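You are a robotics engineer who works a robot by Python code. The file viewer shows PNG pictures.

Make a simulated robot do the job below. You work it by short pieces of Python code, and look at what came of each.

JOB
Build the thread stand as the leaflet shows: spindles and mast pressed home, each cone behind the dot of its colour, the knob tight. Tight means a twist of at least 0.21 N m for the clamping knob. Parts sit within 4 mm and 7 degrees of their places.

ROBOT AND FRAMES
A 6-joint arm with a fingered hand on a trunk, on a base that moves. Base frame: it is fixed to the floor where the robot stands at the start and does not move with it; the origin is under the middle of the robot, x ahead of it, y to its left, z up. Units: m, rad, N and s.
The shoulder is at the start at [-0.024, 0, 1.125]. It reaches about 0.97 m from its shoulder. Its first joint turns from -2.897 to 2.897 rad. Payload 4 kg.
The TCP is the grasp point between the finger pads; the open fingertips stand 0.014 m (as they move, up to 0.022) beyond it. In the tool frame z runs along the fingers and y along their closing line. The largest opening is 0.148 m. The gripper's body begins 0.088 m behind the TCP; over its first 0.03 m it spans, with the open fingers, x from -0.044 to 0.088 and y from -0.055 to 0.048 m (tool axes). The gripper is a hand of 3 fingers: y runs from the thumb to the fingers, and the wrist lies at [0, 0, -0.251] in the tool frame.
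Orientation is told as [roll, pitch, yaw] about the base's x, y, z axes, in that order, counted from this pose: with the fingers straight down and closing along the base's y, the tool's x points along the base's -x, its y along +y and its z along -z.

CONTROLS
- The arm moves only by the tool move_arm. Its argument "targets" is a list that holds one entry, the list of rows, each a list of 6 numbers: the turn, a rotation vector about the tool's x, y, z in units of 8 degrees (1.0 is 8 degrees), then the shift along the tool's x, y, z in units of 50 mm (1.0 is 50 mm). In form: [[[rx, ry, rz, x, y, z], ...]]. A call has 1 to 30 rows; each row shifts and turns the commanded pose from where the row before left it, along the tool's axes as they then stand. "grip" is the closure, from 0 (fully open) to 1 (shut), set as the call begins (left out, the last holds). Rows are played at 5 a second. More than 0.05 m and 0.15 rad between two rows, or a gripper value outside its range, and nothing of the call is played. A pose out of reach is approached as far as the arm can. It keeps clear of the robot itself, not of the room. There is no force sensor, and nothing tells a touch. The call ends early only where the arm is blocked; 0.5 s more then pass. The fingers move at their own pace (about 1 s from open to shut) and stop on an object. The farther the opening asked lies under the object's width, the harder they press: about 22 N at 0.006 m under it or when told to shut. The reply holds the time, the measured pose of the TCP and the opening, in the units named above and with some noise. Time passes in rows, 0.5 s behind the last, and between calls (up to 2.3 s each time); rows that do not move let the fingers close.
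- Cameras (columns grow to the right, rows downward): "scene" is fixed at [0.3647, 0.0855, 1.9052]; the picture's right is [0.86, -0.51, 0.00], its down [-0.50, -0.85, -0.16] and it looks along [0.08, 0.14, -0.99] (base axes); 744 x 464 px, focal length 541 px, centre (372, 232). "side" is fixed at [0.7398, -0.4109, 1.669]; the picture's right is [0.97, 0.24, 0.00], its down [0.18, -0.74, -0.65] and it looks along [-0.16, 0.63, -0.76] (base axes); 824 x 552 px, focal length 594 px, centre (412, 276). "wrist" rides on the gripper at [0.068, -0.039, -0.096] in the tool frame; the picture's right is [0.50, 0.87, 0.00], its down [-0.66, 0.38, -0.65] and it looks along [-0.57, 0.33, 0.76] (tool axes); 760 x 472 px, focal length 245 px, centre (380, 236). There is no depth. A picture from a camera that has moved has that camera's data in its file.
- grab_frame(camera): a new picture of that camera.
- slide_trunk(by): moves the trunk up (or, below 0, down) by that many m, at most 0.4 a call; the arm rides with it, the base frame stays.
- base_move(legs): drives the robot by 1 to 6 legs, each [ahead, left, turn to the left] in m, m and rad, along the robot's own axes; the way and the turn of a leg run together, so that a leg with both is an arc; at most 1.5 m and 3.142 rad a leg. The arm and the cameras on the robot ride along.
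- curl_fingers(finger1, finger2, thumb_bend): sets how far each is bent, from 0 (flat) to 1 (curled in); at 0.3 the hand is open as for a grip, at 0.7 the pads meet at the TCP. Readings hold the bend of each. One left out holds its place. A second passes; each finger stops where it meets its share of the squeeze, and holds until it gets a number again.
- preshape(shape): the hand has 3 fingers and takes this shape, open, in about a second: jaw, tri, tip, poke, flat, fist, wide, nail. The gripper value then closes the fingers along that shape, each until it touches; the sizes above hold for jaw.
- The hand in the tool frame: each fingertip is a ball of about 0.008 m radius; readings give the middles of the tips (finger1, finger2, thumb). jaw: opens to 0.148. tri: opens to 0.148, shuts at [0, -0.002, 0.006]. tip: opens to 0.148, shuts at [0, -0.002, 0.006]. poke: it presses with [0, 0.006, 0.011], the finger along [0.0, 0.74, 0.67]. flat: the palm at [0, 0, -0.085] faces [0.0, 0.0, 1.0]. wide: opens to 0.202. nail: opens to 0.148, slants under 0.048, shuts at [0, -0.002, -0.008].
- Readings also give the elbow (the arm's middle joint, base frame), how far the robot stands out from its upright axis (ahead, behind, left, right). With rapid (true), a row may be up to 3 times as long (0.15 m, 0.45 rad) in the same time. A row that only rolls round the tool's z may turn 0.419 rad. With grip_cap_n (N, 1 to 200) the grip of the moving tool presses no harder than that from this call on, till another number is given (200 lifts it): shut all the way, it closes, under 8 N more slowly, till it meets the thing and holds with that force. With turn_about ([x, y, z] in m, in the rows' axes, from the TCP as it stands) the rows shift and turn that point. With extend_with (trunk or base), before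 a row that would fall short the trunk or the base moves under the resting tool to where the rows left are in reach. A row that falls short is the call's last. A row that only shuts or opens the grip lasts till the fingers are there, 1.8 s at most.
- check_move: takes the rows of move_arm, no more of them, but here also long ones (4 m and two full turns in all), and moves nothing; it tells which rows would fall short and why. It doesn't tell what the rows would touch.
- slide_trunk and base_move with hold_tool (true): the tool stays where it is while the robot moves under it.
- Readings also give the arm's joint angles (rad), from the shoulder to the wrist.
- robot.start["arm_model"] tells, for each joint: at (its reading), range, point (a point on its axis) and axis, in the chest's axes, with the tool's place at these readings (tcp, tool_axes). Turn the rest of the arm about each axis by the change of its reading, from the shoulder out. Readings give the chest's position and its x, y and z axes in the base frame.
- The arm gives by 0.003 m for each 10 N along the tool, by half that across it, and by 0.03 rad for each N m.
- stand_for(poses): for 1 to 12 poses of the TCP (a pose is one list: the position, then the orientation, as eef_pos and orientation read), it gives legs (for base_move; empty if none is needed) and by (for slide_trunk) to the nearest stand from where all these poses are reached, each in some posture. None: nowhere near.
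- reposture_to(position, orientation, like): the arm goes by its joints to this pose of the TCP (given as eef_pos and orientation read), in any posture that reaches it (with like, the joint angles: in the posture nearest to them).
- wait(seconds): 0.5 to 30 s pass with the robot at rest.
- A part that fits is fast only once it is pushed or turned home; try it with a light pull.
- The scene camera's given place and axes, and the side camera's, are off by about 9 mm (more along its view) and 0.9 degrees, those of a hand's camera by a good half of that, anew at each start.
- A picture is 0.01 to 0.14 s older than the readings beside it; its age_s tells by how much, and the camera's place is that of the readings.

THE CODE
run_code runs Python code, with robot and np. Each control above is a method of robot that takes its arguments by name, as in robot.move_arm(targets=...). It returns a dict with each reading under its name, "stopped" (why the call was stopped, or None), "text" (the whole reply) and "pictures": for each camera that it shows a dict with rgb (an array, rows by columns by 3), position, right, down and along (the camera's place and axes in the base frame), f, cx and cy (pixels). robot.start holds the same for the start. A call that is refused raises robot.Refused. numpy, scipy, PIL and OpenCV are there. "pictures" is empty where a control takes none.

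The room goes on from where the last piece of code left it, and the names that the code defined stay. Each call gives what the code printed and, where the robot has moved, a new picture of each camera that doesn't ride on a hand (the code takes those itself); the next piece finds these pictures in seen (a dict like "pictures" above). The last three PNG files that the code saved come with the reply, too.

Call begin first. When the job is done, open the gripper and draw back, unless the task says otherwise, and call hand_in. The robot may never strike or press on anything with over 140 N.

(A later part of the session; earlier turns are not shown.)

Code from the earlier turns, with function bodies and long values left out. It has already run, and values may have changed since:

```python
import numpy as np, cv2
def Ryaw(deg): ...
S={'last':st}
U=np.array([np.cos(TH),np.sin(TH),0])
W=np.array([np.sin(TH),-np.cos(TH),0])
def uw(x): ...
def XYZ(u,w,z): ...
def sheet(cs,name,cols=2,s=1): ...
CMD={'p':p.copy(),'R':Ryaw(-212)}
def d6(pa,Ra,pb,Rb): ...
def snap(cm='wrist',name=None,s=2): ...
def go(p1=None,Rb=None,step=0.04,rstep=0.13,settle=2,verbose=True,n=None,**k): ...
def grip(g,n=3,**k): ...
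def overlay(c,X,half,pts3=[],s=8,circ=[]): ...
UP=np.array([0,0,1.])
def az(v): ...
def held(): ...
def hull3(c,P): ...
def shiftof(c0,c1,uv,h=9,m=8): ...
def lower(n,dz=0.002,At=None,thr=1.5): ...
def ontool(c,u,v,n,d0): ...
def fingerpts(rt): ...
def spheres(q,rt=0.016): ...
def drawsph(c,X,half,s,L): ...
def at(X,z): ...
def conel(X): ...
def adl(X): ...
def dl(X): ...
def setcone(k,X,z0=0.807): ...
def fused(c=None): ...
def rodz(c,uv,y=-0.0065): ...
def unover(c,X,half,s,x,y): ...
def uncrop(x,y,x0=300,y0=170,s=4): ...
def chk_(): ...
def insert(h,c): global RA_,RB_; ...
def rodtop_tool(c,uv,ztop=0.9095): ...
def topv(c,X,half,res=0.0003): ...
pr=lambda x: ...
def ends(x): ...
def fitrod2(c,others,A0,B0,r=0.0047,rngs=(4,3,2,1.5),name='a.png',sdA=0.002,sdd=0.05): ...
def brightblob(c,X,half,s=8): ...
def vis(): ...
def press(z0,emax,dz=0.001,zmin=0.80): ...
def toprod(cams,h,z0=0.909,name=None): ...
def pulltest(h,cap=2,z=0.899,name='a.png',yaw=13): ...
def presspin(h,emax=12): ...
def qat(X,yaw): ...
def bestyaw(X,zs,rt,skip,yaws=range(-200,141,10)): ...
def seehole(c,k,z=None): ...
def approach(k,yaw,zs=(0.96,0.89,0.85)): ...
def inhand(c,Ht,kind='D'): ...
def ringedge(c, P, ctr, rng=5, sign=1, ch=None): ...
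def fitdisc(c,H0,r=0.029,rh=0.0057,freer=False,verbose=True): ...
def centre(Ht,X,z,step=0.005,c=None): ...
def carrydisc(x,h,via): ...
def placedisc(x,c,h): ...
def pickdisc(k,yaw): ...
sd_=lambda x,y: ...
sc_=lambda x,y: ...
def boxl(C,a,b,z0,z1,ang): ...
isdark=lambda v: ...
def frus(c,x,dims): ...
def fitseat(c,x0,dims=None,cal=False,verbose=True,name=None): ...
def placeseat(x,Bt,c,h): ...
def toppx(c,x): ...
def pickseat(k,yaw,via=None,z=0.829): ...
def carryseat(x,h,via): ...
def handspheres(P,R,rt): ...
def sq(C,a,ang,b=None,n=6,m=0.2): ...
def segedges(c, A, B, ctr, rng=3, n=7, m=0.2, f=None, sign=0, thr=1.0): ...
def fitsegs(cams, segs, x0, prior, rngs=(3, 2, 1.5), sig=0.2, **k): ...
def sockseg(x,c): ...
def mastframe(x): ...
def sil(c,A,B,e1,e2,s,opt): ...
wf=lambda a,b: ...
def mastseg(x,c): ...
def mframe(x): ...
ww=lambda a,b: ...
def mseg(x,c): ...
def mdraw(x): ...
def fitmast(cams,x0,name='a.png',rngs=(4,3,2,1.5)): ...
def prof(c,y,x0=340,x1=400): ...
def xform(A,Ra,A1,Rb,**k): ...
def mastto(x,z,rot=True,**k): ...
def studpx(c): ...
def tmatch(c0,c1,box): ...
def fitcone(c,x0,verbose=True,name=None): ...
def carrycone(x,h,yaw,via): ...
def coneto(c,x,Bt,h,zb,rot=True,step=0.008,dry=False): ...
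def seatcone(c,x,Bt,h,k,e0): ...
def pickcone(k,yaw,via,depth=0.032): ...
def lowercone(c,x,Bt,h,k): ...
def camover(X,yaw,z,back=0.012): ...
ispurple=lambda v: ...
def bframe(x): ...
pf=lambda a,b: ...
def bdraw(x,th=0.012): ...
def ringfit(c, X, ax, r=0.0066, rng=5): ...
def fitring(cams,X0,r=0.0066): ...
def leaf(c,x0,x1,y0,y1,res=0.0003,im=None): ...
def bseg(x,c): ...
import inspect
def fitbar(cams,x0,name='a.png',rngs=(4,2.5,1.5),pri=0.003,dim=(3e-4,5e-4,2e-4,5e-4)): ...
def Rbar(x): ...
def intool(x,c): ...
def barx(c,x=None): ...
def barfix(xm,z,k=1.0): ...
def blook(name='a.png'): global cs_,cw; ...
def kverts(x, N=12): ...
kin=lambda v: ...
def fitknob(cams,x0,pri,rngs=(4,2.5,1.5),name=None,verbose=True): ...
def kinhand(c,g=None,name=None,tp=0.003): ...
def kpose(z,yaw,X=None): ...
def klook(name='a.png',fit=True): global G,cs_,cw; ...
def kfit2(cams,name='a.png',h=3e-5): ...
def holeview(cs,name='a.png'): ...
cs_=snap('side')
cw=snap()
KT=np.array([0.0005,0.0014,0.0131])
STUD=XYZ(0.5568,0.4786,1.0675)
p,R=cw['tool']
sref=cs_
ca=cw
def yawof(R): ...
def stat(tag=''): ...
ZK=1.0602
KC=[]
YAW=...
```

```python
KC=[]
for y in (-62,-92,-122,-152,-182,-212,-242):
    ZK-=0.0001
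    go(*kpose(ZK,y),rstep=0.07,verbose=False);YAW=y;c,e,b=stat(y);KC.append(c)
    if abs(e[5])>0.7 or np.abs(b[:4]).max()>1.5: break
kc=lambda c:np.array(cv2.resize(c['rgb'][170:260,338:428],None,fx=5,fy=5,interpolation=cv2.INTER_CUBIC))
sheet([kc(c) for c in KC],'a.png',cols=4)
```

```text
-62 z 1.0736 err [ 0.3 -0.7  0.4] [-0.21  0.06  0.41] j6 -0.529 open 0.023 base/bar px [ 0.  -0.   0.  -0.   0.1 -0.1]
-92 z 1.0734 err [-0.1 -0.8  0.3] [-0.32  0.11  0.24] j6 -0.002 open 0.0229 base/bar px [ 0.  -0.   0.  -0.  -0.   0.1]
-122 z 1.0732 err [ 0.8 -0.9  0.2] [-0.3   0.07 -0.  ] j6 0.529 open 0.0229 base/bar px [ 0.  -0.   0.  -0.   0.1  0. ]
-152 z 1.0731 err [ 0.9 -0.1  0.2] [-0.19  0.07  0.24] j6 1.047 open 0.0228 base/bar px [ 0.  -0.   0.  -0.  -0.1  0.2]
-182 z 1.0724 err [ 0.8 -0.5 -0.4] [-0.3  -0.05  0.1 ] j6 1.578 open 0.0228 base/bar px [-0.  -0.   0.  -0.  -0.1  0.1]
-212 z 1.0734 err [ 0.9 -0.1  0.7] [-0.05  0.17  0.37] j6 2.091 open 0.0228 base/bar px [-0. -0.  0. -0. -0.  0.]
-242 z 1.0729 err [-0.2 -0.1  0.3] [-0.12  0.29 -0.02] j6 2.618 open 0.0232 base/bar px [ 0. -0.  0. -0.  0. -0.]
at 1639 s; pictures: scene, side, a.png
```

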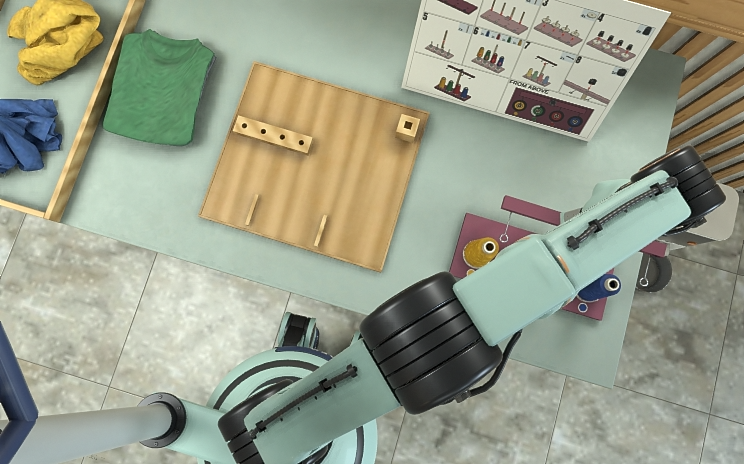

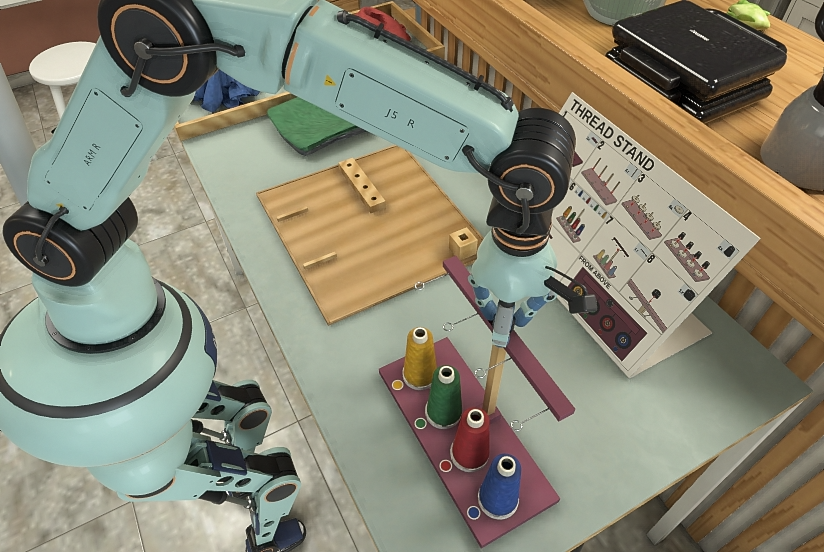

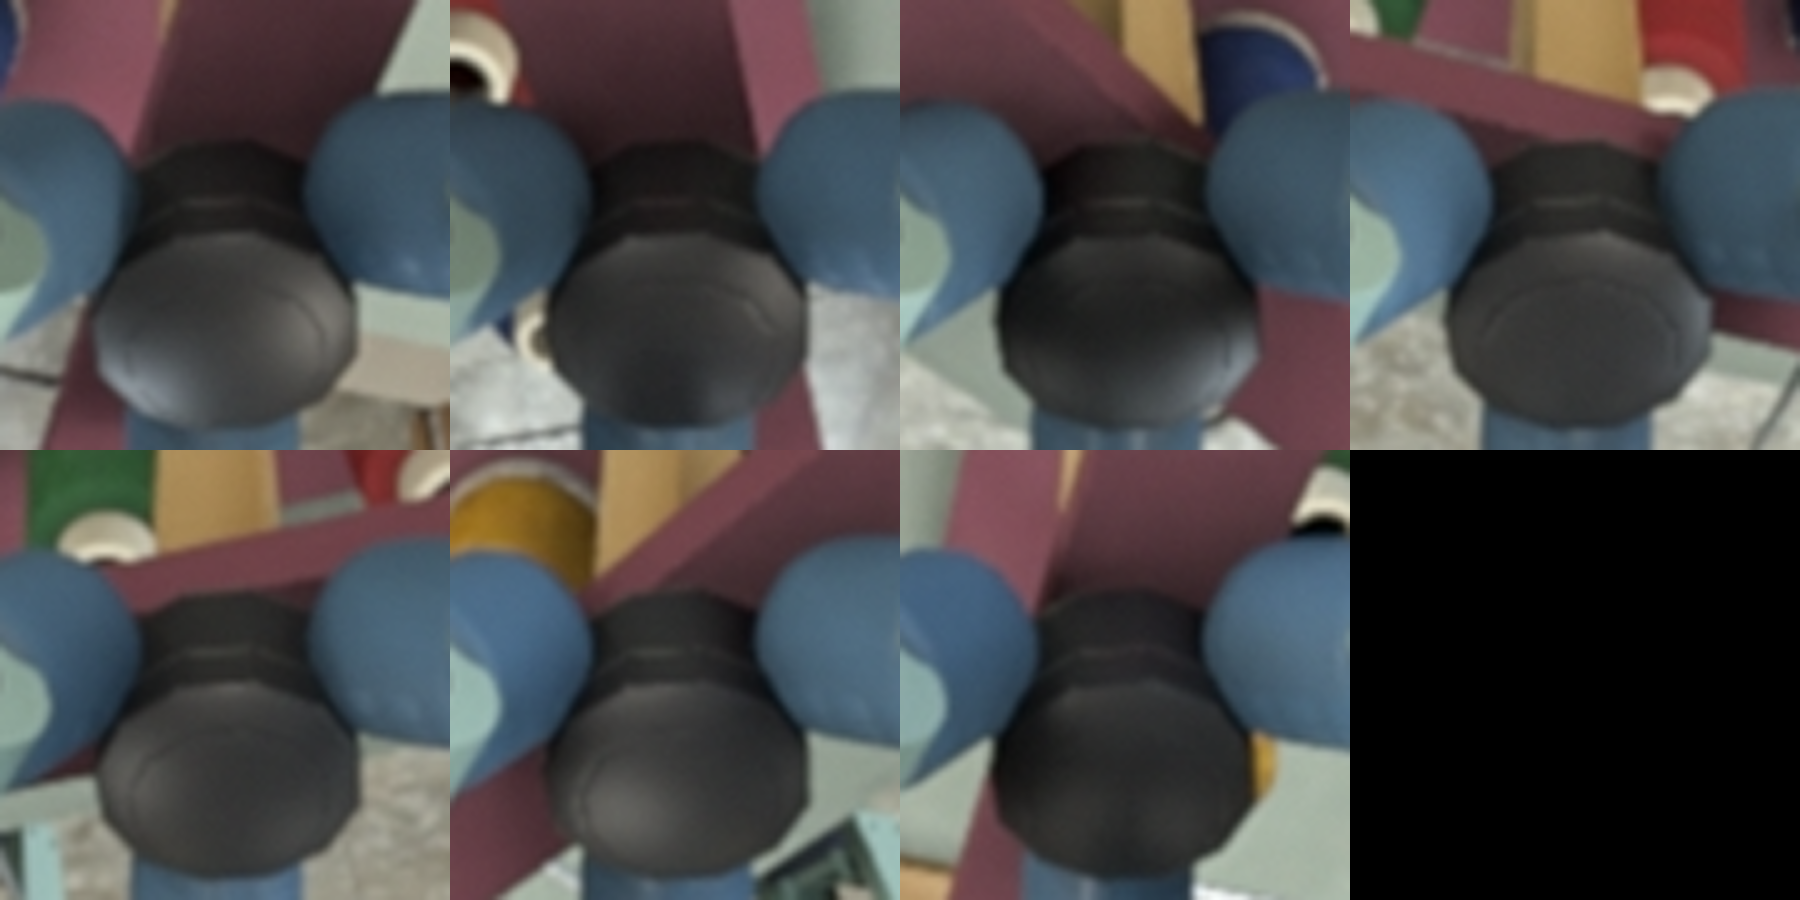

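```python
go(CMD['p']+UP*0.0005,verbose=False)
grip(0.75,n=5)
SA=at(STUD,0)
go(at(SA,1.079),step=0.004,verbose=False)
KM=[snap()]
for y in(-160,-45):
    go(at(SA,1.079),Ryaw(y),rstep=0.14,verbose=False);KM.append(snap())
KM.append(snap('side'))
go(at(SA,1.079),Ryaw(66),rstep=0.14);KM.insert(0,snap())
xs=min((fitknob(KM,[0.5568,0.4786,1.060,0.0156,0.01375,np.radians(ph)/10,0,0],np.array([1e-3,1e-3,3e-3,2e-5,2e-5,0.02,1e-5,1e-5]),verbose=False) for ph in(0,10,20)),key=lambda t:t[1])[0]
xs,_=fitknob(KM[1:],xs,np.array([1e-3,1e-3,3e-3,2e-5,2e-5,0.02,1e-3,1e-3]),name='a.png')
for c in KM[:4]: fitknob([c],xs,np.array([1e-3,1e-3,3e-4,2e-5,2e-5,0.02,1e-5,1e-5]))
sk1=KM[-1]
```

```text
grip 0.75 open 0.0371 bend [0.6, 0.6, 0.6] tips [[23.0, 13.0, 6.1], [-22.6, 12.9, 6.3], [-0.2, -26.0, 6.3]]
at [0.5563 0.4778 1.0789] err [-0.5 -0.8 -0.1] [0.12 0.07 0.35] open 0.0371
knob [0.5567 0.4783 1.0593] h,r [15.73 13.94] phase 18.0 tilt [-0.8  0.1] [92, 100, 66, 34] rms 2.34
knob [0.5551 0.4798 1.0616] h,r [15.76 13.99] phase 15.7 tilt [-0.8  0.1] [89] rms 2.43
knob [0.5559 0.4767 1.0587] h,r [15.74 13.9 ] phase 19.1 tilt [-0.8  0.1] [110] rms 1.39
knob [0.5567 0.4783 1.0591] h,r [15.72 13.94] phase 17.6 tilt [-0.8  0.1] [100] rms 0.9
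knob [0.5549 0.4769 1.0618] h,r [15.76 14.  ] phase 15.9 tilt [-0.8  0.1] [91] rms 2.36
at 1652 s; pictures: scene, side, a.png
```

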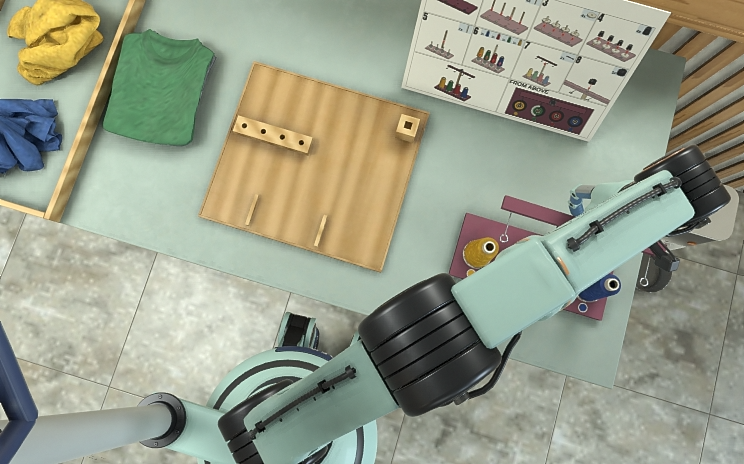

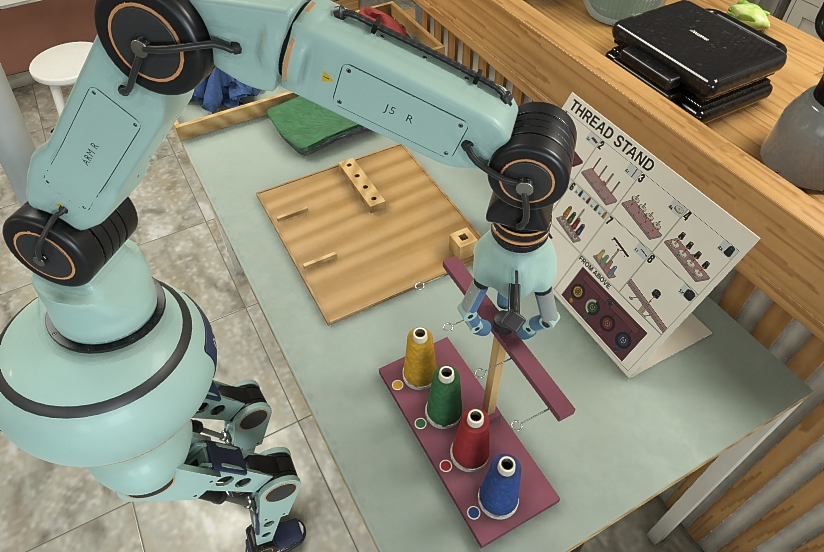

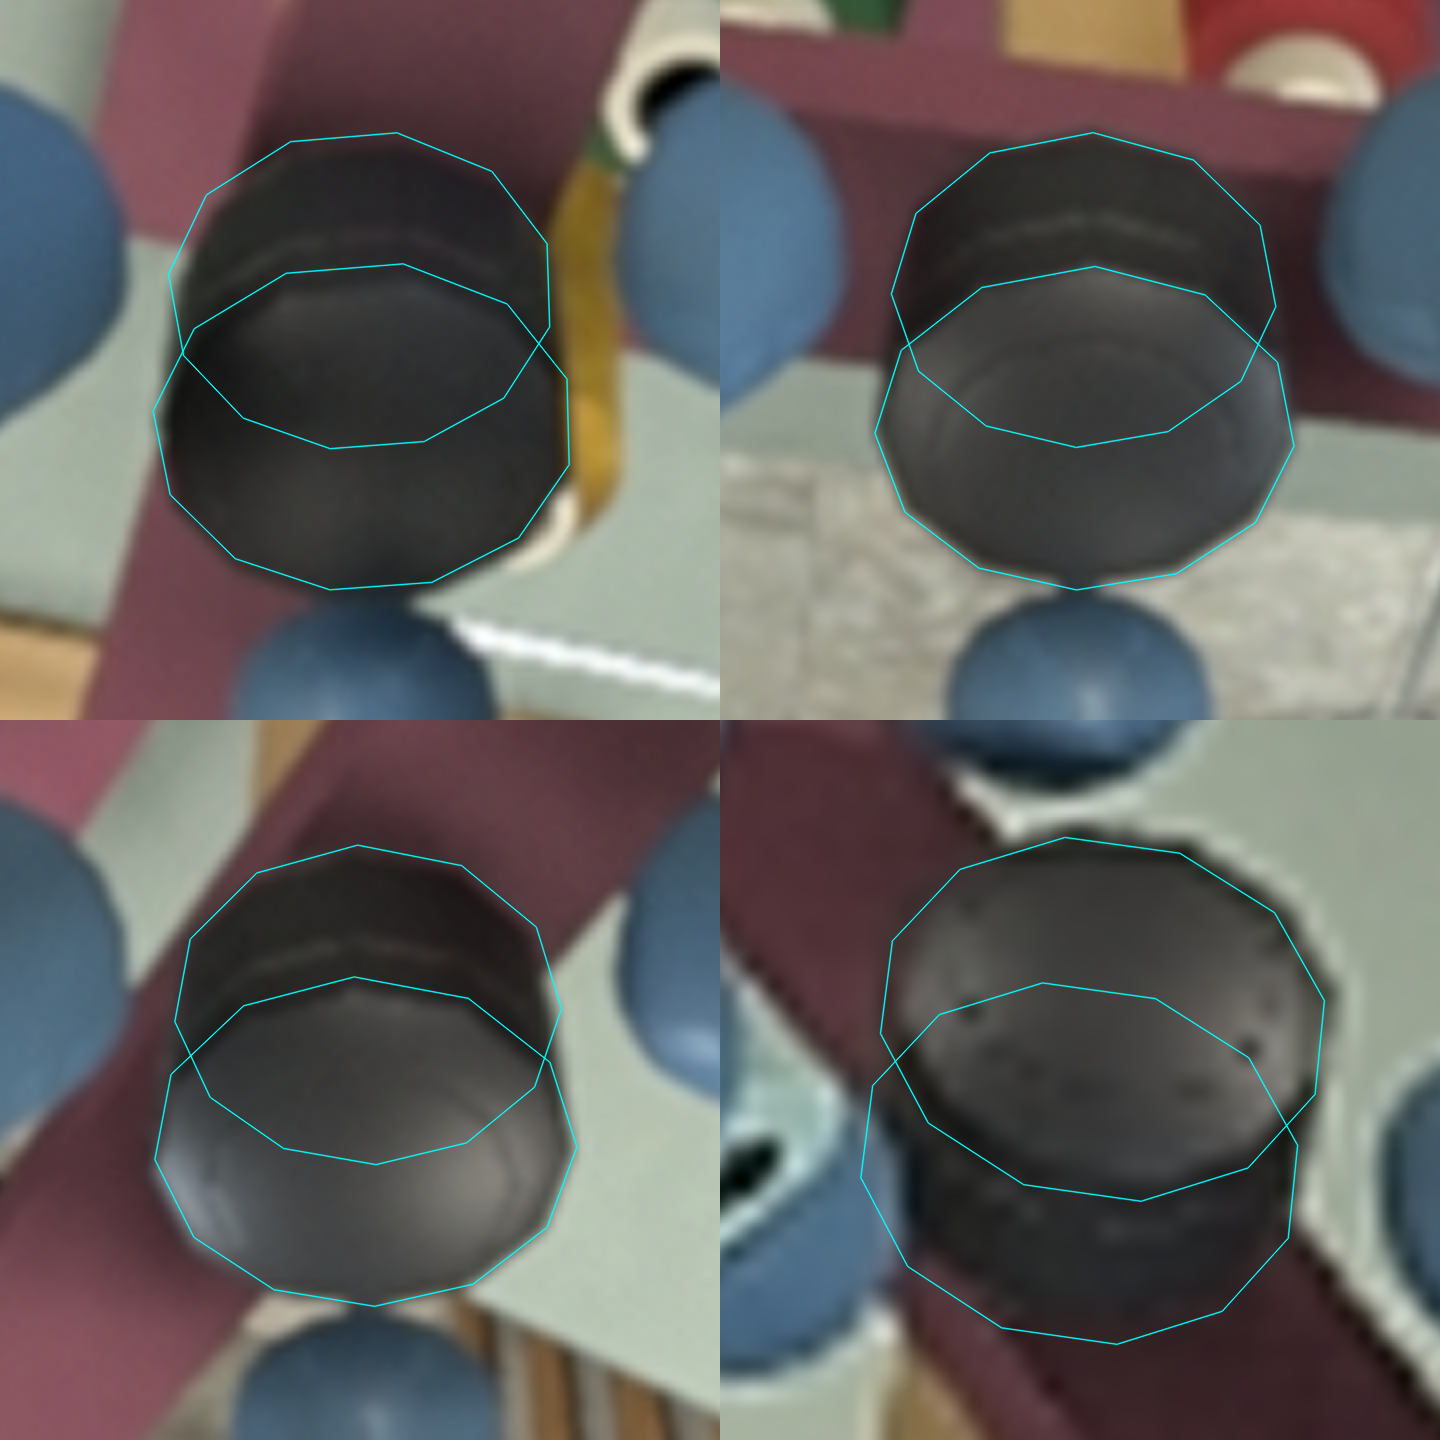

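```python
kin=lambda v:v.max()<120 and v.max()-v.min()<16 and v[2]-v[0]<14
YAW=62;ZT=1.0752
SA=at(STUD+U*0.0002+W*0.0002,0)
go(at(SA,ZT),Ryaw(YAW),step=0.004);grip(1.0,n=8,grip_cap_n=8)
def kphase(c,g):
    p,R=c['tool'];yaw=np.arctan2(-R[1,0],-R[0,0])
    x0=np.r_[uw(p+R@g[0]),0.0156,0.01380,(yaw+g[2])/10,0,0]
    x,_=fitknob([c],x0,np.array([6e-4,6e-4,6e-4,2e-5,2e-5,0.02,1e-5,1e-5]),verbose=False,rngs=(3,2,1.5))
    return (R.T@(XYZ(*x[:3])-p),g[1],x[5]*10-yaw)
G=(np.array([0,0,0.0152]),np.array([0,0,-1.]),np.radians(15))
LOG=[]
def turnto(y,dz=0,rstep=0.07):
    global YAW,ZT,G
    ZT+=dz;YAW=y;go(at(SA,ZT),Ryaw(y),rstep=rstep,verbose=False)
    c=snap();s_=snap('side');e=d6(*c['tool'],CMD['p'],CMD['R']);G=kphase(c,G)
    b=np.r_[tmatch(sref,s_,(388,375,408,395)),tmatch(sref,s_,(464,502,484,522)),tmatch(sref,s_,(552,400,582,425))]
    j=S['last']['joint angles'][6];lag=-np.degrees(j)-y
    print(y,'z',round(c['tool'][0][2],4),'err',np.round(e[:3],1),'yawerr',round(e[5],2),'j6lag',round(lag,2),'phase',round(np.degrees(G[2]),1),'kz',round(G[0][2]*1000,1),'open',S['last']['opening'],'base',np.round(np.abs(b[:4]).max(),1),'bar',np.round(b[4:],1))
    LOG.append((y,c,e,lag,G,b));return c,e,b
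turnto(62);n0=len(LOG)
for y in range(42,-259,-20):
    ph=G[2];c,e,b=turnto(y,-0.00006)
    if e[5]>0.75 or np.abs(b[:4]).max()>1.5 or abs(G[2]-ph)>np.radians(5): break
sheet([kc(l[1]) for l in LOG[n0-1:]][-8:],'a.png',cols=4)
```

```text
at [0.5562 0.4784 1.0756] err [-0.8 -0.4  0.4] [0.01 0.16 0.41] open 0.0371
grip 1.0 open 0.024 bend [0.64, 0.64, 0.63] tips [[17.1, 10.7, 6.2], [-16.9, 9.7, 5.9], [0.8, -19.5, 6.6]]
62 z 1.0757 err [-0.3 -0.5  0.5] yawerr 0.42 j6lag 92.53 phase 15.2 kz 15.3 open 0.0246 base 0.0 bar [0.  0.2]
42 z 1.076 err [-0.3 -0.4  0.8] yawerr 0.29 j6lag 92.3 phase 17.5 kz 15.3 open 0.0238 base 0.0 bar [0.2 0.1]
22 z 1.0754 err [-0.  -0.7  0.3] yawerr 0.33 j6lag 92.19 phase 16.4 kz 15.3 open 0.0243 base 0.0 bar [0.2 0.2]
2 z 1.0752 err [ 0.1 -0.6  0.2] yawerr 0.19 j6lag 92.02 phase 16.6 kz 15.7 open 0.0237 base 0.0 bar [0.1 0.2]
-18 z 1.0751 err [ 0.  -1.1  0.1] yawerr 0.45 j6lag 92.31 phase 18.8 kz 15.5 open 0.0237 base 0.0 bar [0.1 0.2]
-38 z 1.0753 err [ 0.1 -1.1  0.4] yawerr 0.19 j6lag 92.2 phase 19.0 kz 14.9 open 0.0236 base 0.0 bar [0.1 0.1]
-58 z 1.0757 err [ 0.3 -0.8  0.9] yawerr 0.11 j6lag 91.98 phase 19.4 kz 14.8 open 0.0235 base 0.0 bar [0.1 0.1]
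-78 z 1.076 err [ 0.3 -0.4  1.2] yawerr 0.47 j6lag 92.32 phase 17.5 kz 15.2 open 0.0233 base 0.0 bar [0. 0.]
-98 z 1.076 err [ 0.4 -0.8  1.3] yawerr 0.32 j6lag 92.21 phase 18.6 kz 15.6 open 0.0233 base 0.0 bar [0.1 0. ]
-118 z 1.0756 err [ 0.2 -0.8  0.9] yawerr 0.11 j6lag 91.99 phase 16.7 kz 16.2 open 0.0233 base 0.0 bar [0.  0.1]
-138 z 1.0756 err [ 0.2 -0.1  1. ] yawerr 0.29 j6lag 92.11 phase 18.2 kz 16.0 open 0.0234 base 0.0 bar [0.1 0.2]
-158 z 1.0757 err [ 0.6 -0.1  1.2] yawerr 0.06 j6lag 91.88 phase 20.2 kz 16.0 open 0.0232 base 0.0 bar [0.2 0.1]
-178 z 1.0751 err [ 0.  -0.4  0.6] yawerr 0.39 j6lag 92.23 phase 19.8 kz 16.0 open 0.0232 base 0.0 bar [0.2 0.1]
-198 z 1.0757 err [-0.2 -0.1  1.3] yawerr 0.04 j6lag 92.0 phase 20.0 kz 16.2 open 0.023 base 0.0 bar [0.2 0.1]
-218 z 1.076 err [-0.6 -0.1  1.6] yawerr 0.41 j6lag 92.29 phase 19.1 kz 15.8 open 0.0229 base 0.0 bar [0.2 0.1]
-238 z 1.0756 err [-0.1  0.1  1.3] yawerr 0.14 j6lag 92.12 phase 19.8 kz 16.4 open 0.0229 base 0.0 bar [0.2 0.1]
-258 z 1.0756 err [-0.1 -0.3  1.4] yawerr 0.44 j6lag 92.19 phase 19.7 kz 17.0 open 0.0232 base 0.0 bar [0.1 0.1]
Traceback (most recent call last):
  File "code222", line 24, in <module>
    sheet([kc(l[1]) for l in LOG[n0-1:]][-8:],'a.png',cols=4)
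              ~^^^
KeyError: 1
at 1681 s; pictures: scene, side
```

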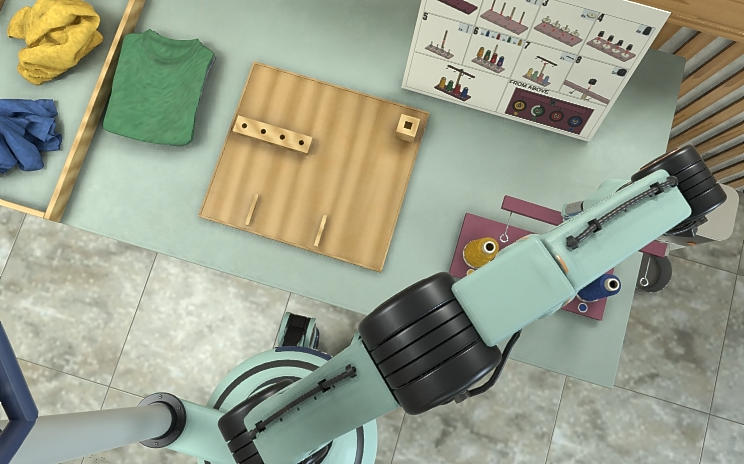

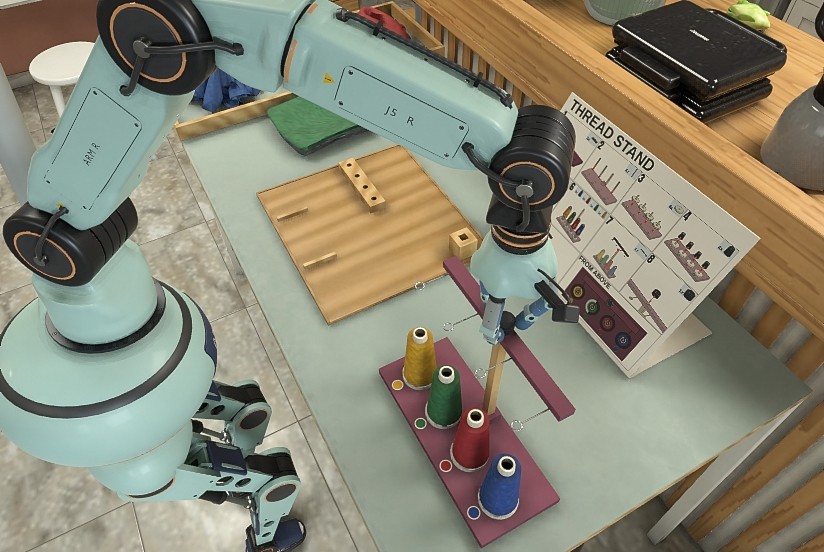

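```python
KL=[l for l in LOG if isinstance(l,tuple)];LOG=[l for l in LOG if not isinstance(l,tuple)]
src=inspect.getsource(turnto).replace('LOG.append','KL.append');exec(src)
def windback(name='a.png'):
    global xs,sk1
    ph0=(np.radians(YAW)+G[2])
    grip(0.75,n=5)
    go(at(SA,1.079),step=0.004,verbose=False);KM=[]
    for y in(-200,-160,-45,0):
        go(at(SA,1.079),Ryaw(y),rstep=0.14,verbose=False);KM.append(snap())
        if y==-45: s_=snap('side')
    x0=[0.5568,0.4786,xs[2]-0.001,0.0156,0.0138,ph0/10,0,0]
    xs,_=fitknob(KM+[s_],x0,np.array([1e-3,1e-3,3e-3,1e-5,1e-5,0.02,1e-5,1e-5]),name=None)
    print('side px of knob vs last',tmatch(sk1,s_,(495,308,518,334)))
    sheet([overlay(k_,at(STUD,1.065),22,m_,s=14) for m_ in([],list(kverts(xs)[:2])) for k_ in(sk1,s_)]+[overlay(KM[i],at(STUD,1.065),44,list(kverts(xs)[:2]),s=7) for i in(1,3)],name,cols=3)
    sk1=s_;return KM
KM=windback()
```

```text
grip 0.75 open 0.037 bend [0.6, 0.6, 0.6] tips [[23.0, 12.9, 6.5], [-23.3, 14.4, 5.5], [-0.1, -25.8, 5.7]]
knob [0.5572 0.4782 1.0592] h,r [15.6  13.81] phase -237.1 tilt [ 0. -0.] [152, 153, 146, 128, 48] rms 1.87
side px of knob vs last [-0.0073  0.2808]
at 1692 s; pictures: scene, side, a.png
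```

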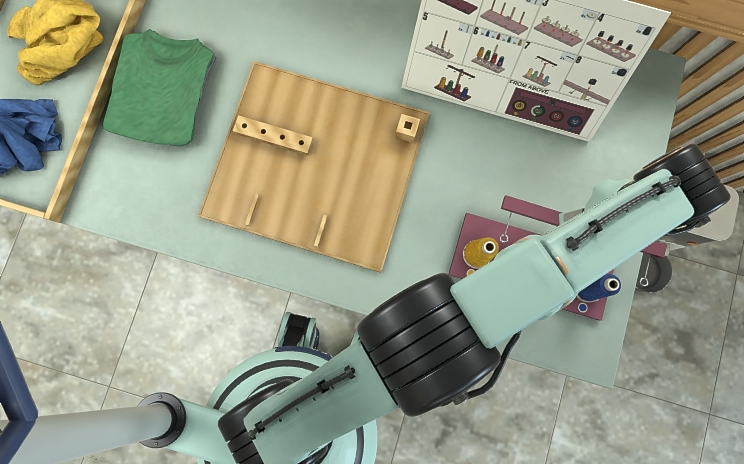

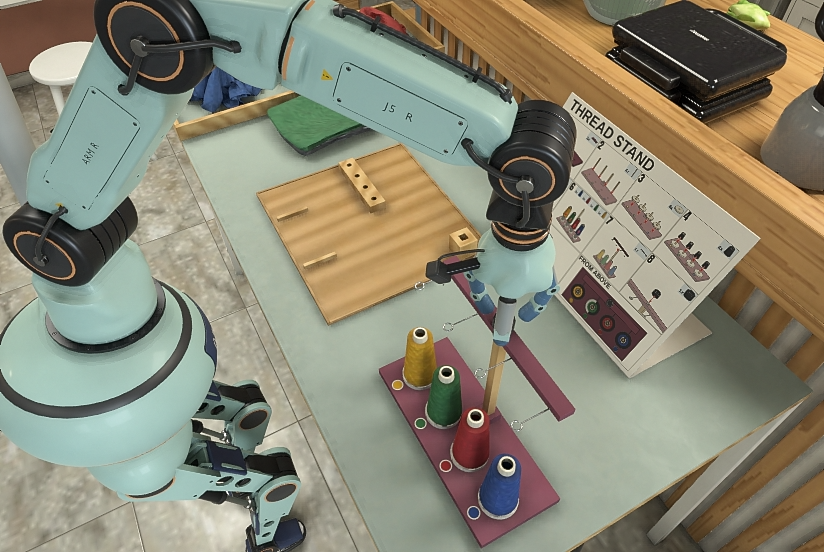

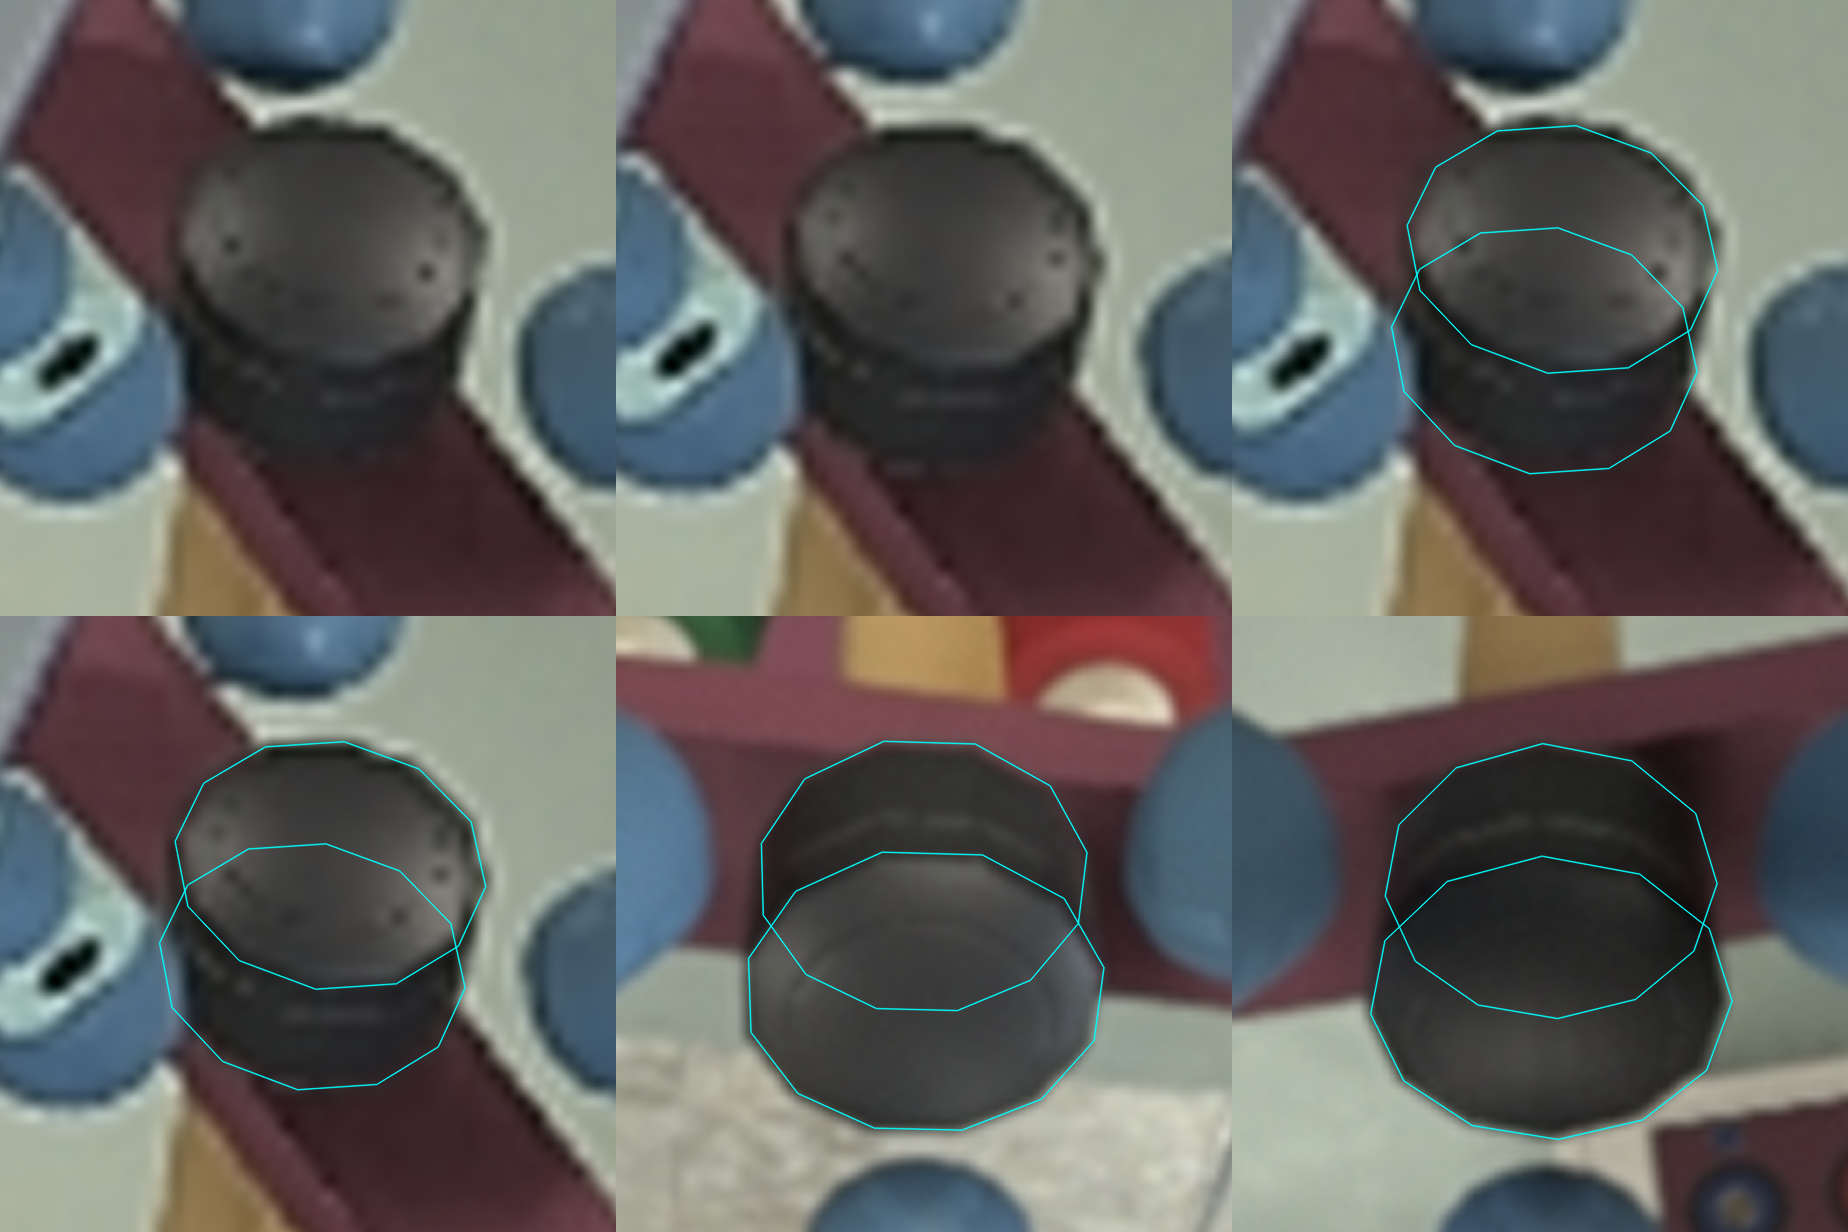

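```python
def regrip(zt,cap=7,ymax=73):
    global YAW,ZT,G,n0
    fl=np.degrees(xs[5]*10)+15;YAW=round(fl+30*np.floor((ymax-fl)/30),1);ZT=zt
    go(at(SA,1.079),Ryaw(YAW),rstep=0.14,verbose=False);go(at(SA,ZT),step=0.004);grip(1.0,n=8,grip_cap_n=cap)
    G=(np.array([0,0,ZT-xs[2]]),np.array([0,0,-1.]),np.radians(15));turnto(YAW);n0=len(KL)
def stroke(dy=20,ymin=-258):
    while YAW-dy>=ymin:
        ph=G[2];c,e,b=turnto(round(YAW-dy,1),-0.001*dy/360)
        if e[5]>0.75 or np.abs(b[:4]).max()>1.5 or abs(G[2]-ph)>np.radians(4.5): print('STOP');return True
    return False
regrip(1.0735);st=stroke()
sheet([kc(l[1]) for l in KL[n0-1:]][-8:],'b.png',cols=4)
if not st: KM=windback()
```

```text
at [0.5569 0.4781 1.0764] err [-0.1 -0.7  2.9] [-0.03  0.17 -0.01] open 0.037
grip 1.0 open 0.0242 bend [0.64, 0.64, 0.64] tips [[17.1, 9.9, 6.3], [-17.4, 10.1, 6.2], [-0.1, -19.5, 6.1]]
47.9 z 1.0756 err [-0.3 -0.3  2.1] yawerr 0.01 j6lag 92.07 phase 13.6 kz 16.2 open 0.0242 base 0.0 bar [-0.1  0.1]
27.9 z 1.0756 err [ 0.2 -1.   2.1] yawerr 0.27 j6lag 92.19 phase 15.7 kz 16.1 open 0.0249 base 0.0 bar [-0.1  0.1]
7.9 z 1.0758 err [-0.4 -0.2  2.4] yawerr 0.16 j6lag 92.02 phase 14.3 kz 17.0 open 0.0246 base 0.0 bar [-0.   0.1]
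-12.1 z 1.0758 err [ 0.4 -0.4  2.5] yawerr 0.46 j6lag 92.2 phase 18.1 kz 16.8 open 0.0246 base 0.0 bar [-0.1  0.1]
-32.1 z 1.0761 err [-0.2 -0.1  2.9] yawerr 0.3 j6lag 92.2 phase 15.9 kz 16.1 open 0.0246 base 0.0 bar [-0.   0.1]
-52.1 z 1.0761 err [-0.4  0.3  2.9] yawerr 0.24 j6lag 92.09 phase 16.2 kz 16.0 open 0.025 base 0.0 bar [-0.  0.]
-72.1 z 1.0757 err [-0.7  0.3  2.5] yawerr 0.4 j6lag 92.33 phase 16.1 kz 15.9 open 0.025 base 0.0 bar [0. 0.]
-92.1 z 1.0755 err [-0.6  0.3  2.4] yawerr 0.2 j6lag 92.21 phase 16.4 kz 16.1 open 0.025 base 0.0 bar [0.1 0.1]
-112.1 z 1.0759 err [-0.2 -0.4  2.8] yawerr 0.43 j6lag 92.28 phase 14.3 kz 16.9 open 0.0244 base 0.0 bar [0.1 0.1]
-132.1 z 1.0751 err [-0.8 -0.5  2.1] yawerr 0.46 j6lag 92.28 phase 17.7 kz 16.7 open 0.0245 base 0.0 bar [0.1 0.1]
-152.1 z 1.0753 err [-0.3 -0.2  2.4] yawerr 0.4 j6lag 92.23 phase 16.9 kz 16.9 open 0.0248 base 0.0 bar [0.2 0.2]
-172.1 z 1.0752 err [-0.4 -0.6  2.3] yawerr 0.13 j6lag 91.89 phase 17.7 kz 16.9 open 0.0241 base 0.0 bar [0.1 0.3]
-192.1 z 1.0753 err [-0.3 -0.9  2.4] yawerr 0.39 j6lag 92.29 phase 18.2 kz 17.1 open 0.0245 base 0.0 bar [0.1 0.2]
-212.1 z 1.0757 err [ 0.3 -1.2  2.9] yawerr 0.27 j6lag 92.01 phase 16.8 kz 16.7 open 0.024 base 0.0 bar [-0.   0.1]
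-232.1 z 1.0762 err [ 0.9 -0.9  3.5] yawerr 0.44 j6lag 92.41 phase 16.3 kz 17.4 open 0.0236 base 0.0 bar [0.1 0.1]
-252.1 z 1.0759 err [-0.1 -0.5  3.3] yawerr 0.32 j6lag 92.07 phase 16.6 kz 17.0 open 0.0239 base 0.0 bar [-0.1  0.3]
grip 0.75 open 0.0364 bend [0.6, 0.6, 0.6] tips [[23.2, 13.5, 5.9], [-22.4, 13.2, 6.2], [0.5, -27.5, 6.2]]
knob [0.5565 0.4783 1.0581] h,r [15.6  13.83] phase -235.5 tilt [0. 0.] [150, 144, 150, 140, 52] rms 1.91
side px of knob vs last [-0.1317  0.2524]
at 1733 s; pictures: scene, side, b.png, a.png
```

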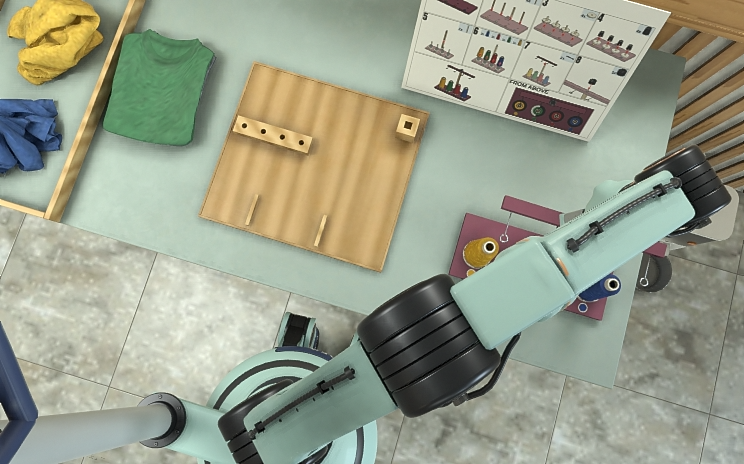

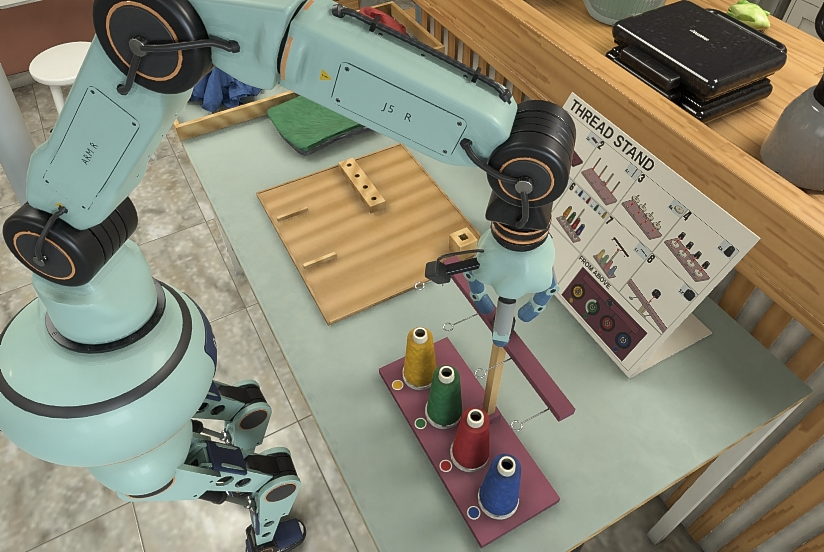

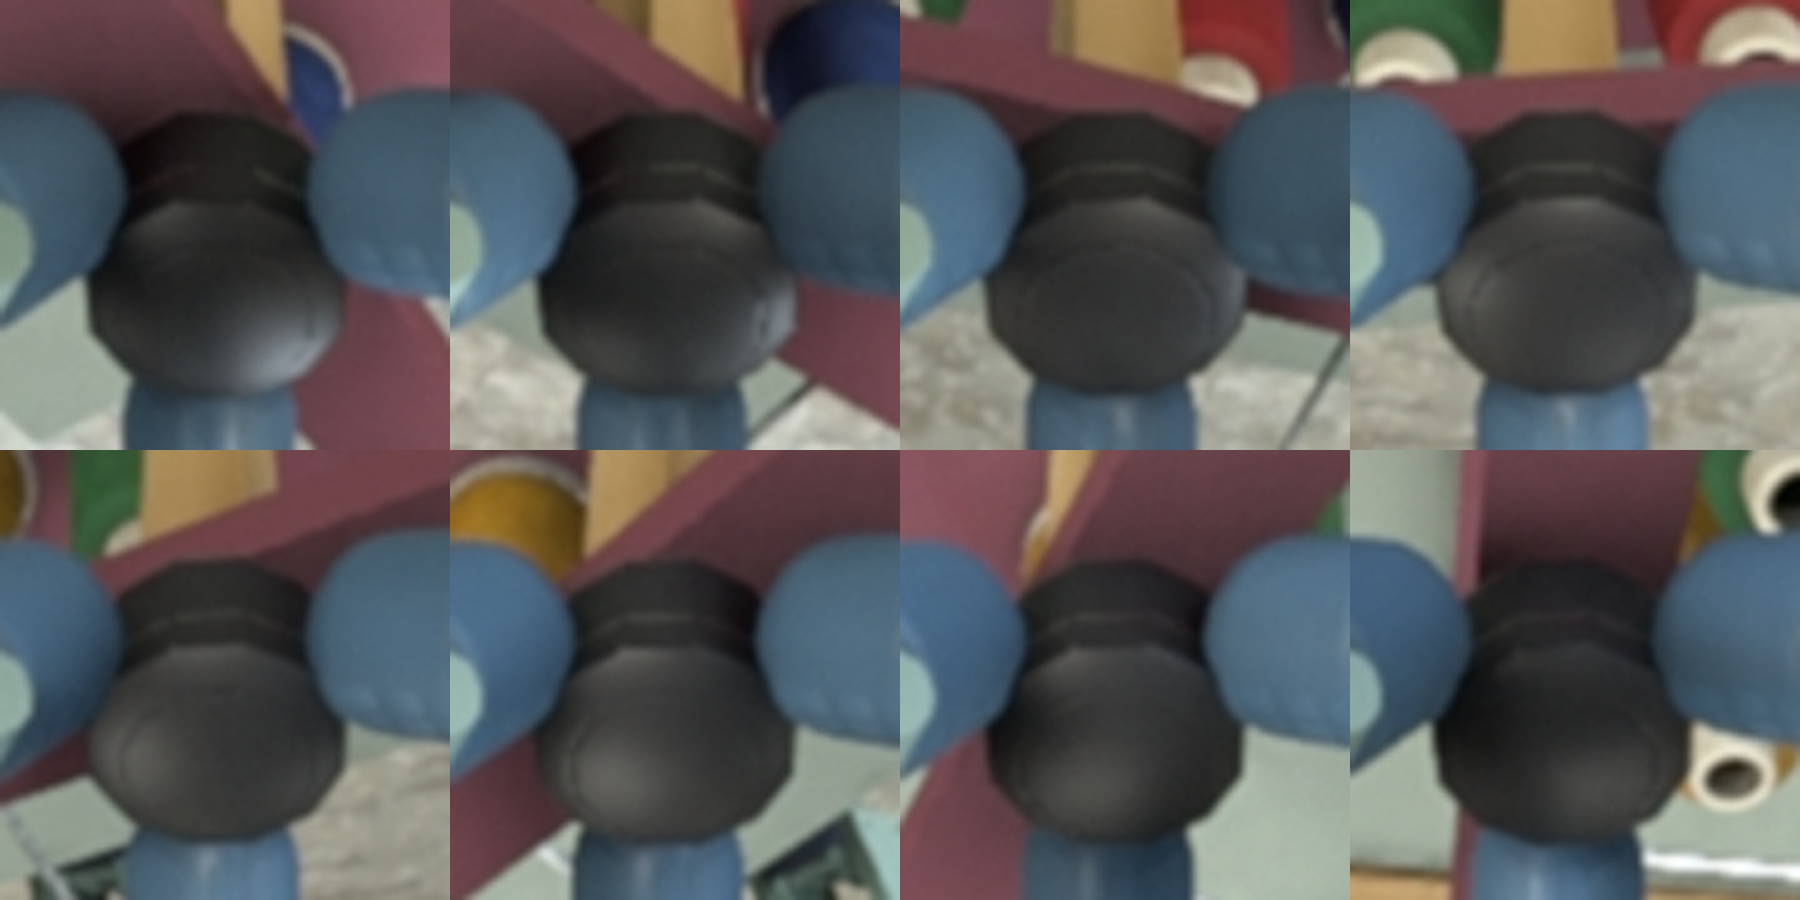

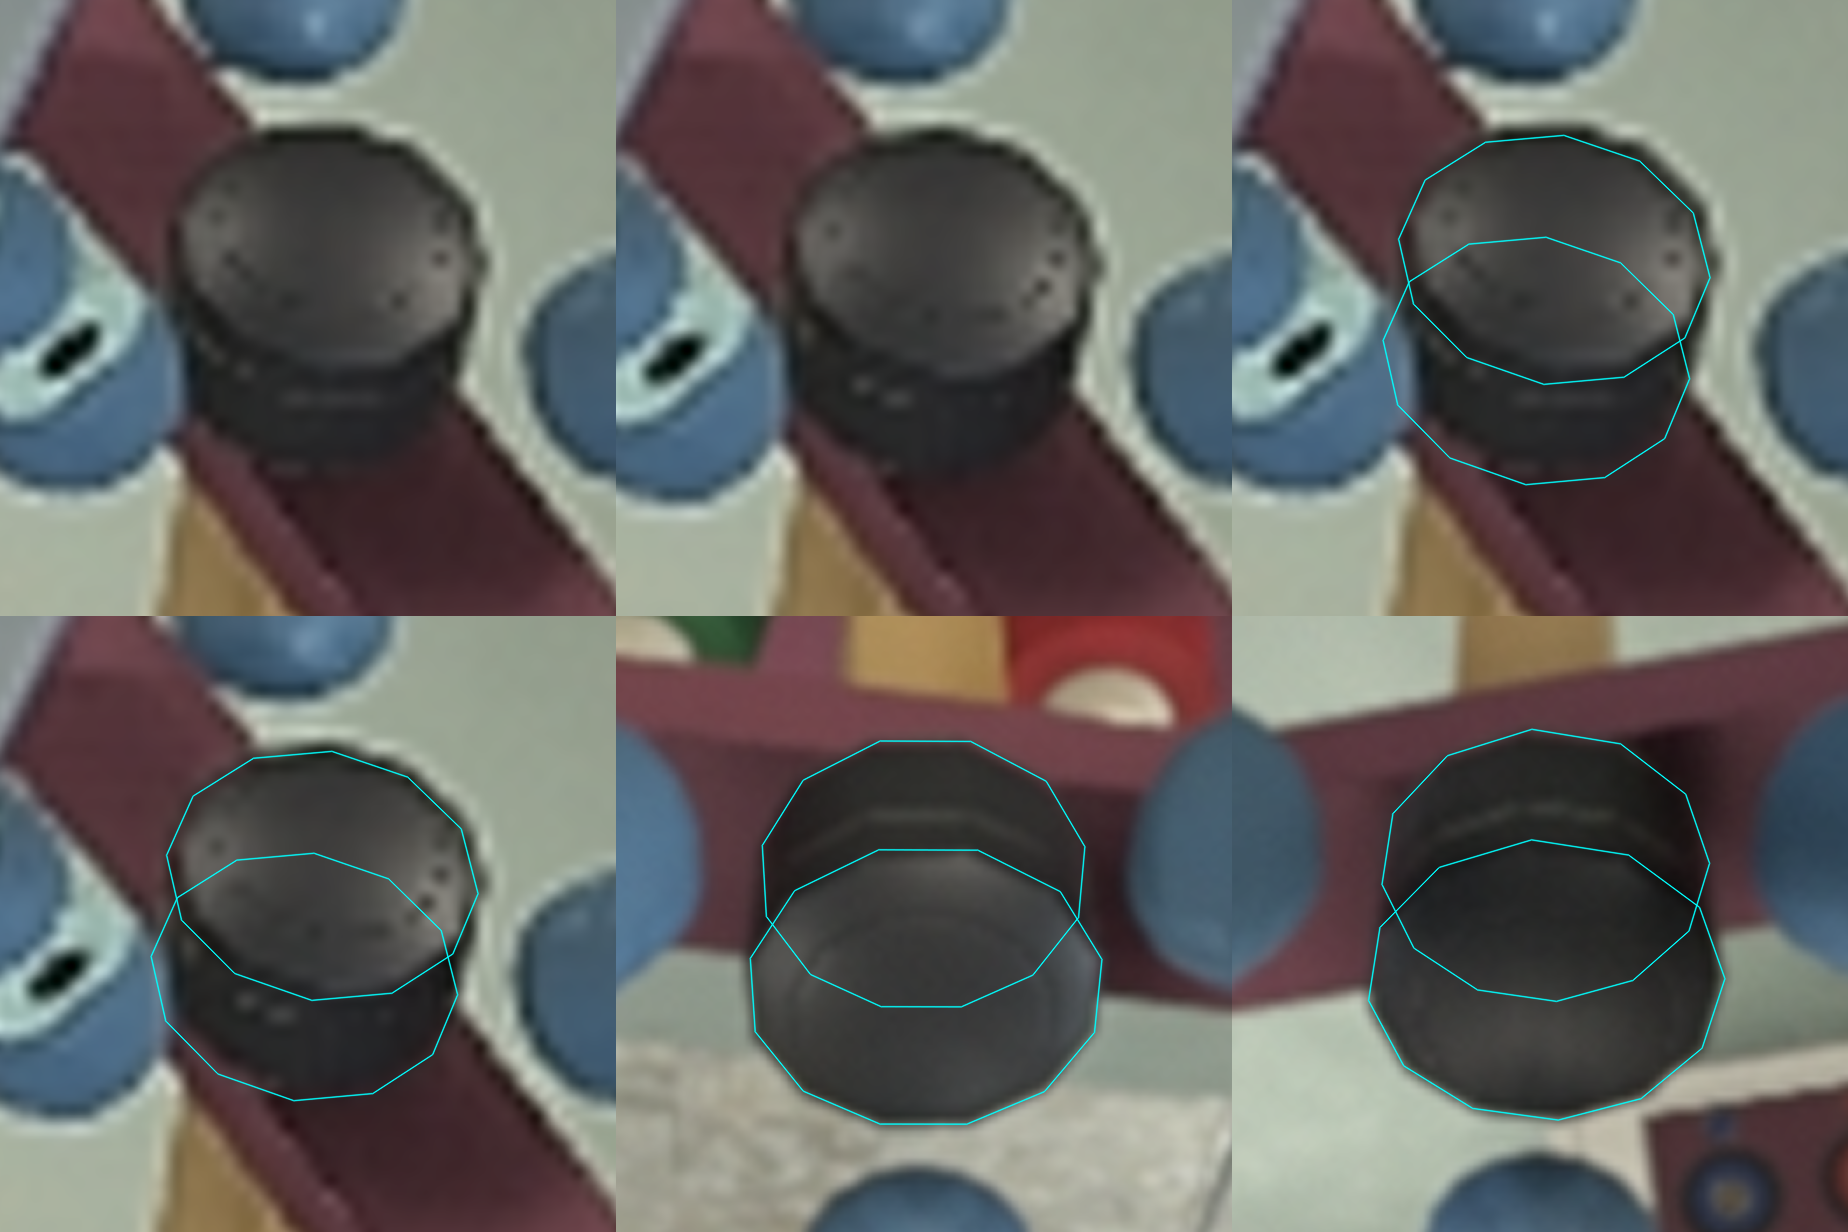

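```python
for c in KM: print(np.round(d6(*c['tool'],*c['cmd']),2))
print(S['last']['chest position'],S['last']['trunk travel left (down, up)'])
es=np.mean([d6(*c['tool'],*c['cmd']) for c in KM],0);print(es)
```

```text
[-1.01 -0.38  2.59 -0.32  0.28  0.16]
[-0.5  -1.17  3.22 -0.41  0.12  0.09]
[-1.09 -0.82  2.51 -0.29  0.16  0.33]
[-1.24 -0.37  2.91 -0.09  0.33  0.09]
[0.1374, -0.0085, 1.1291] [-0.275, 0.042]
[-0.9629 -0.6851  2.8078 -0.2758  0.2217  0.1659]
at 1733 s; pictures: none, as the robot has not moved
```

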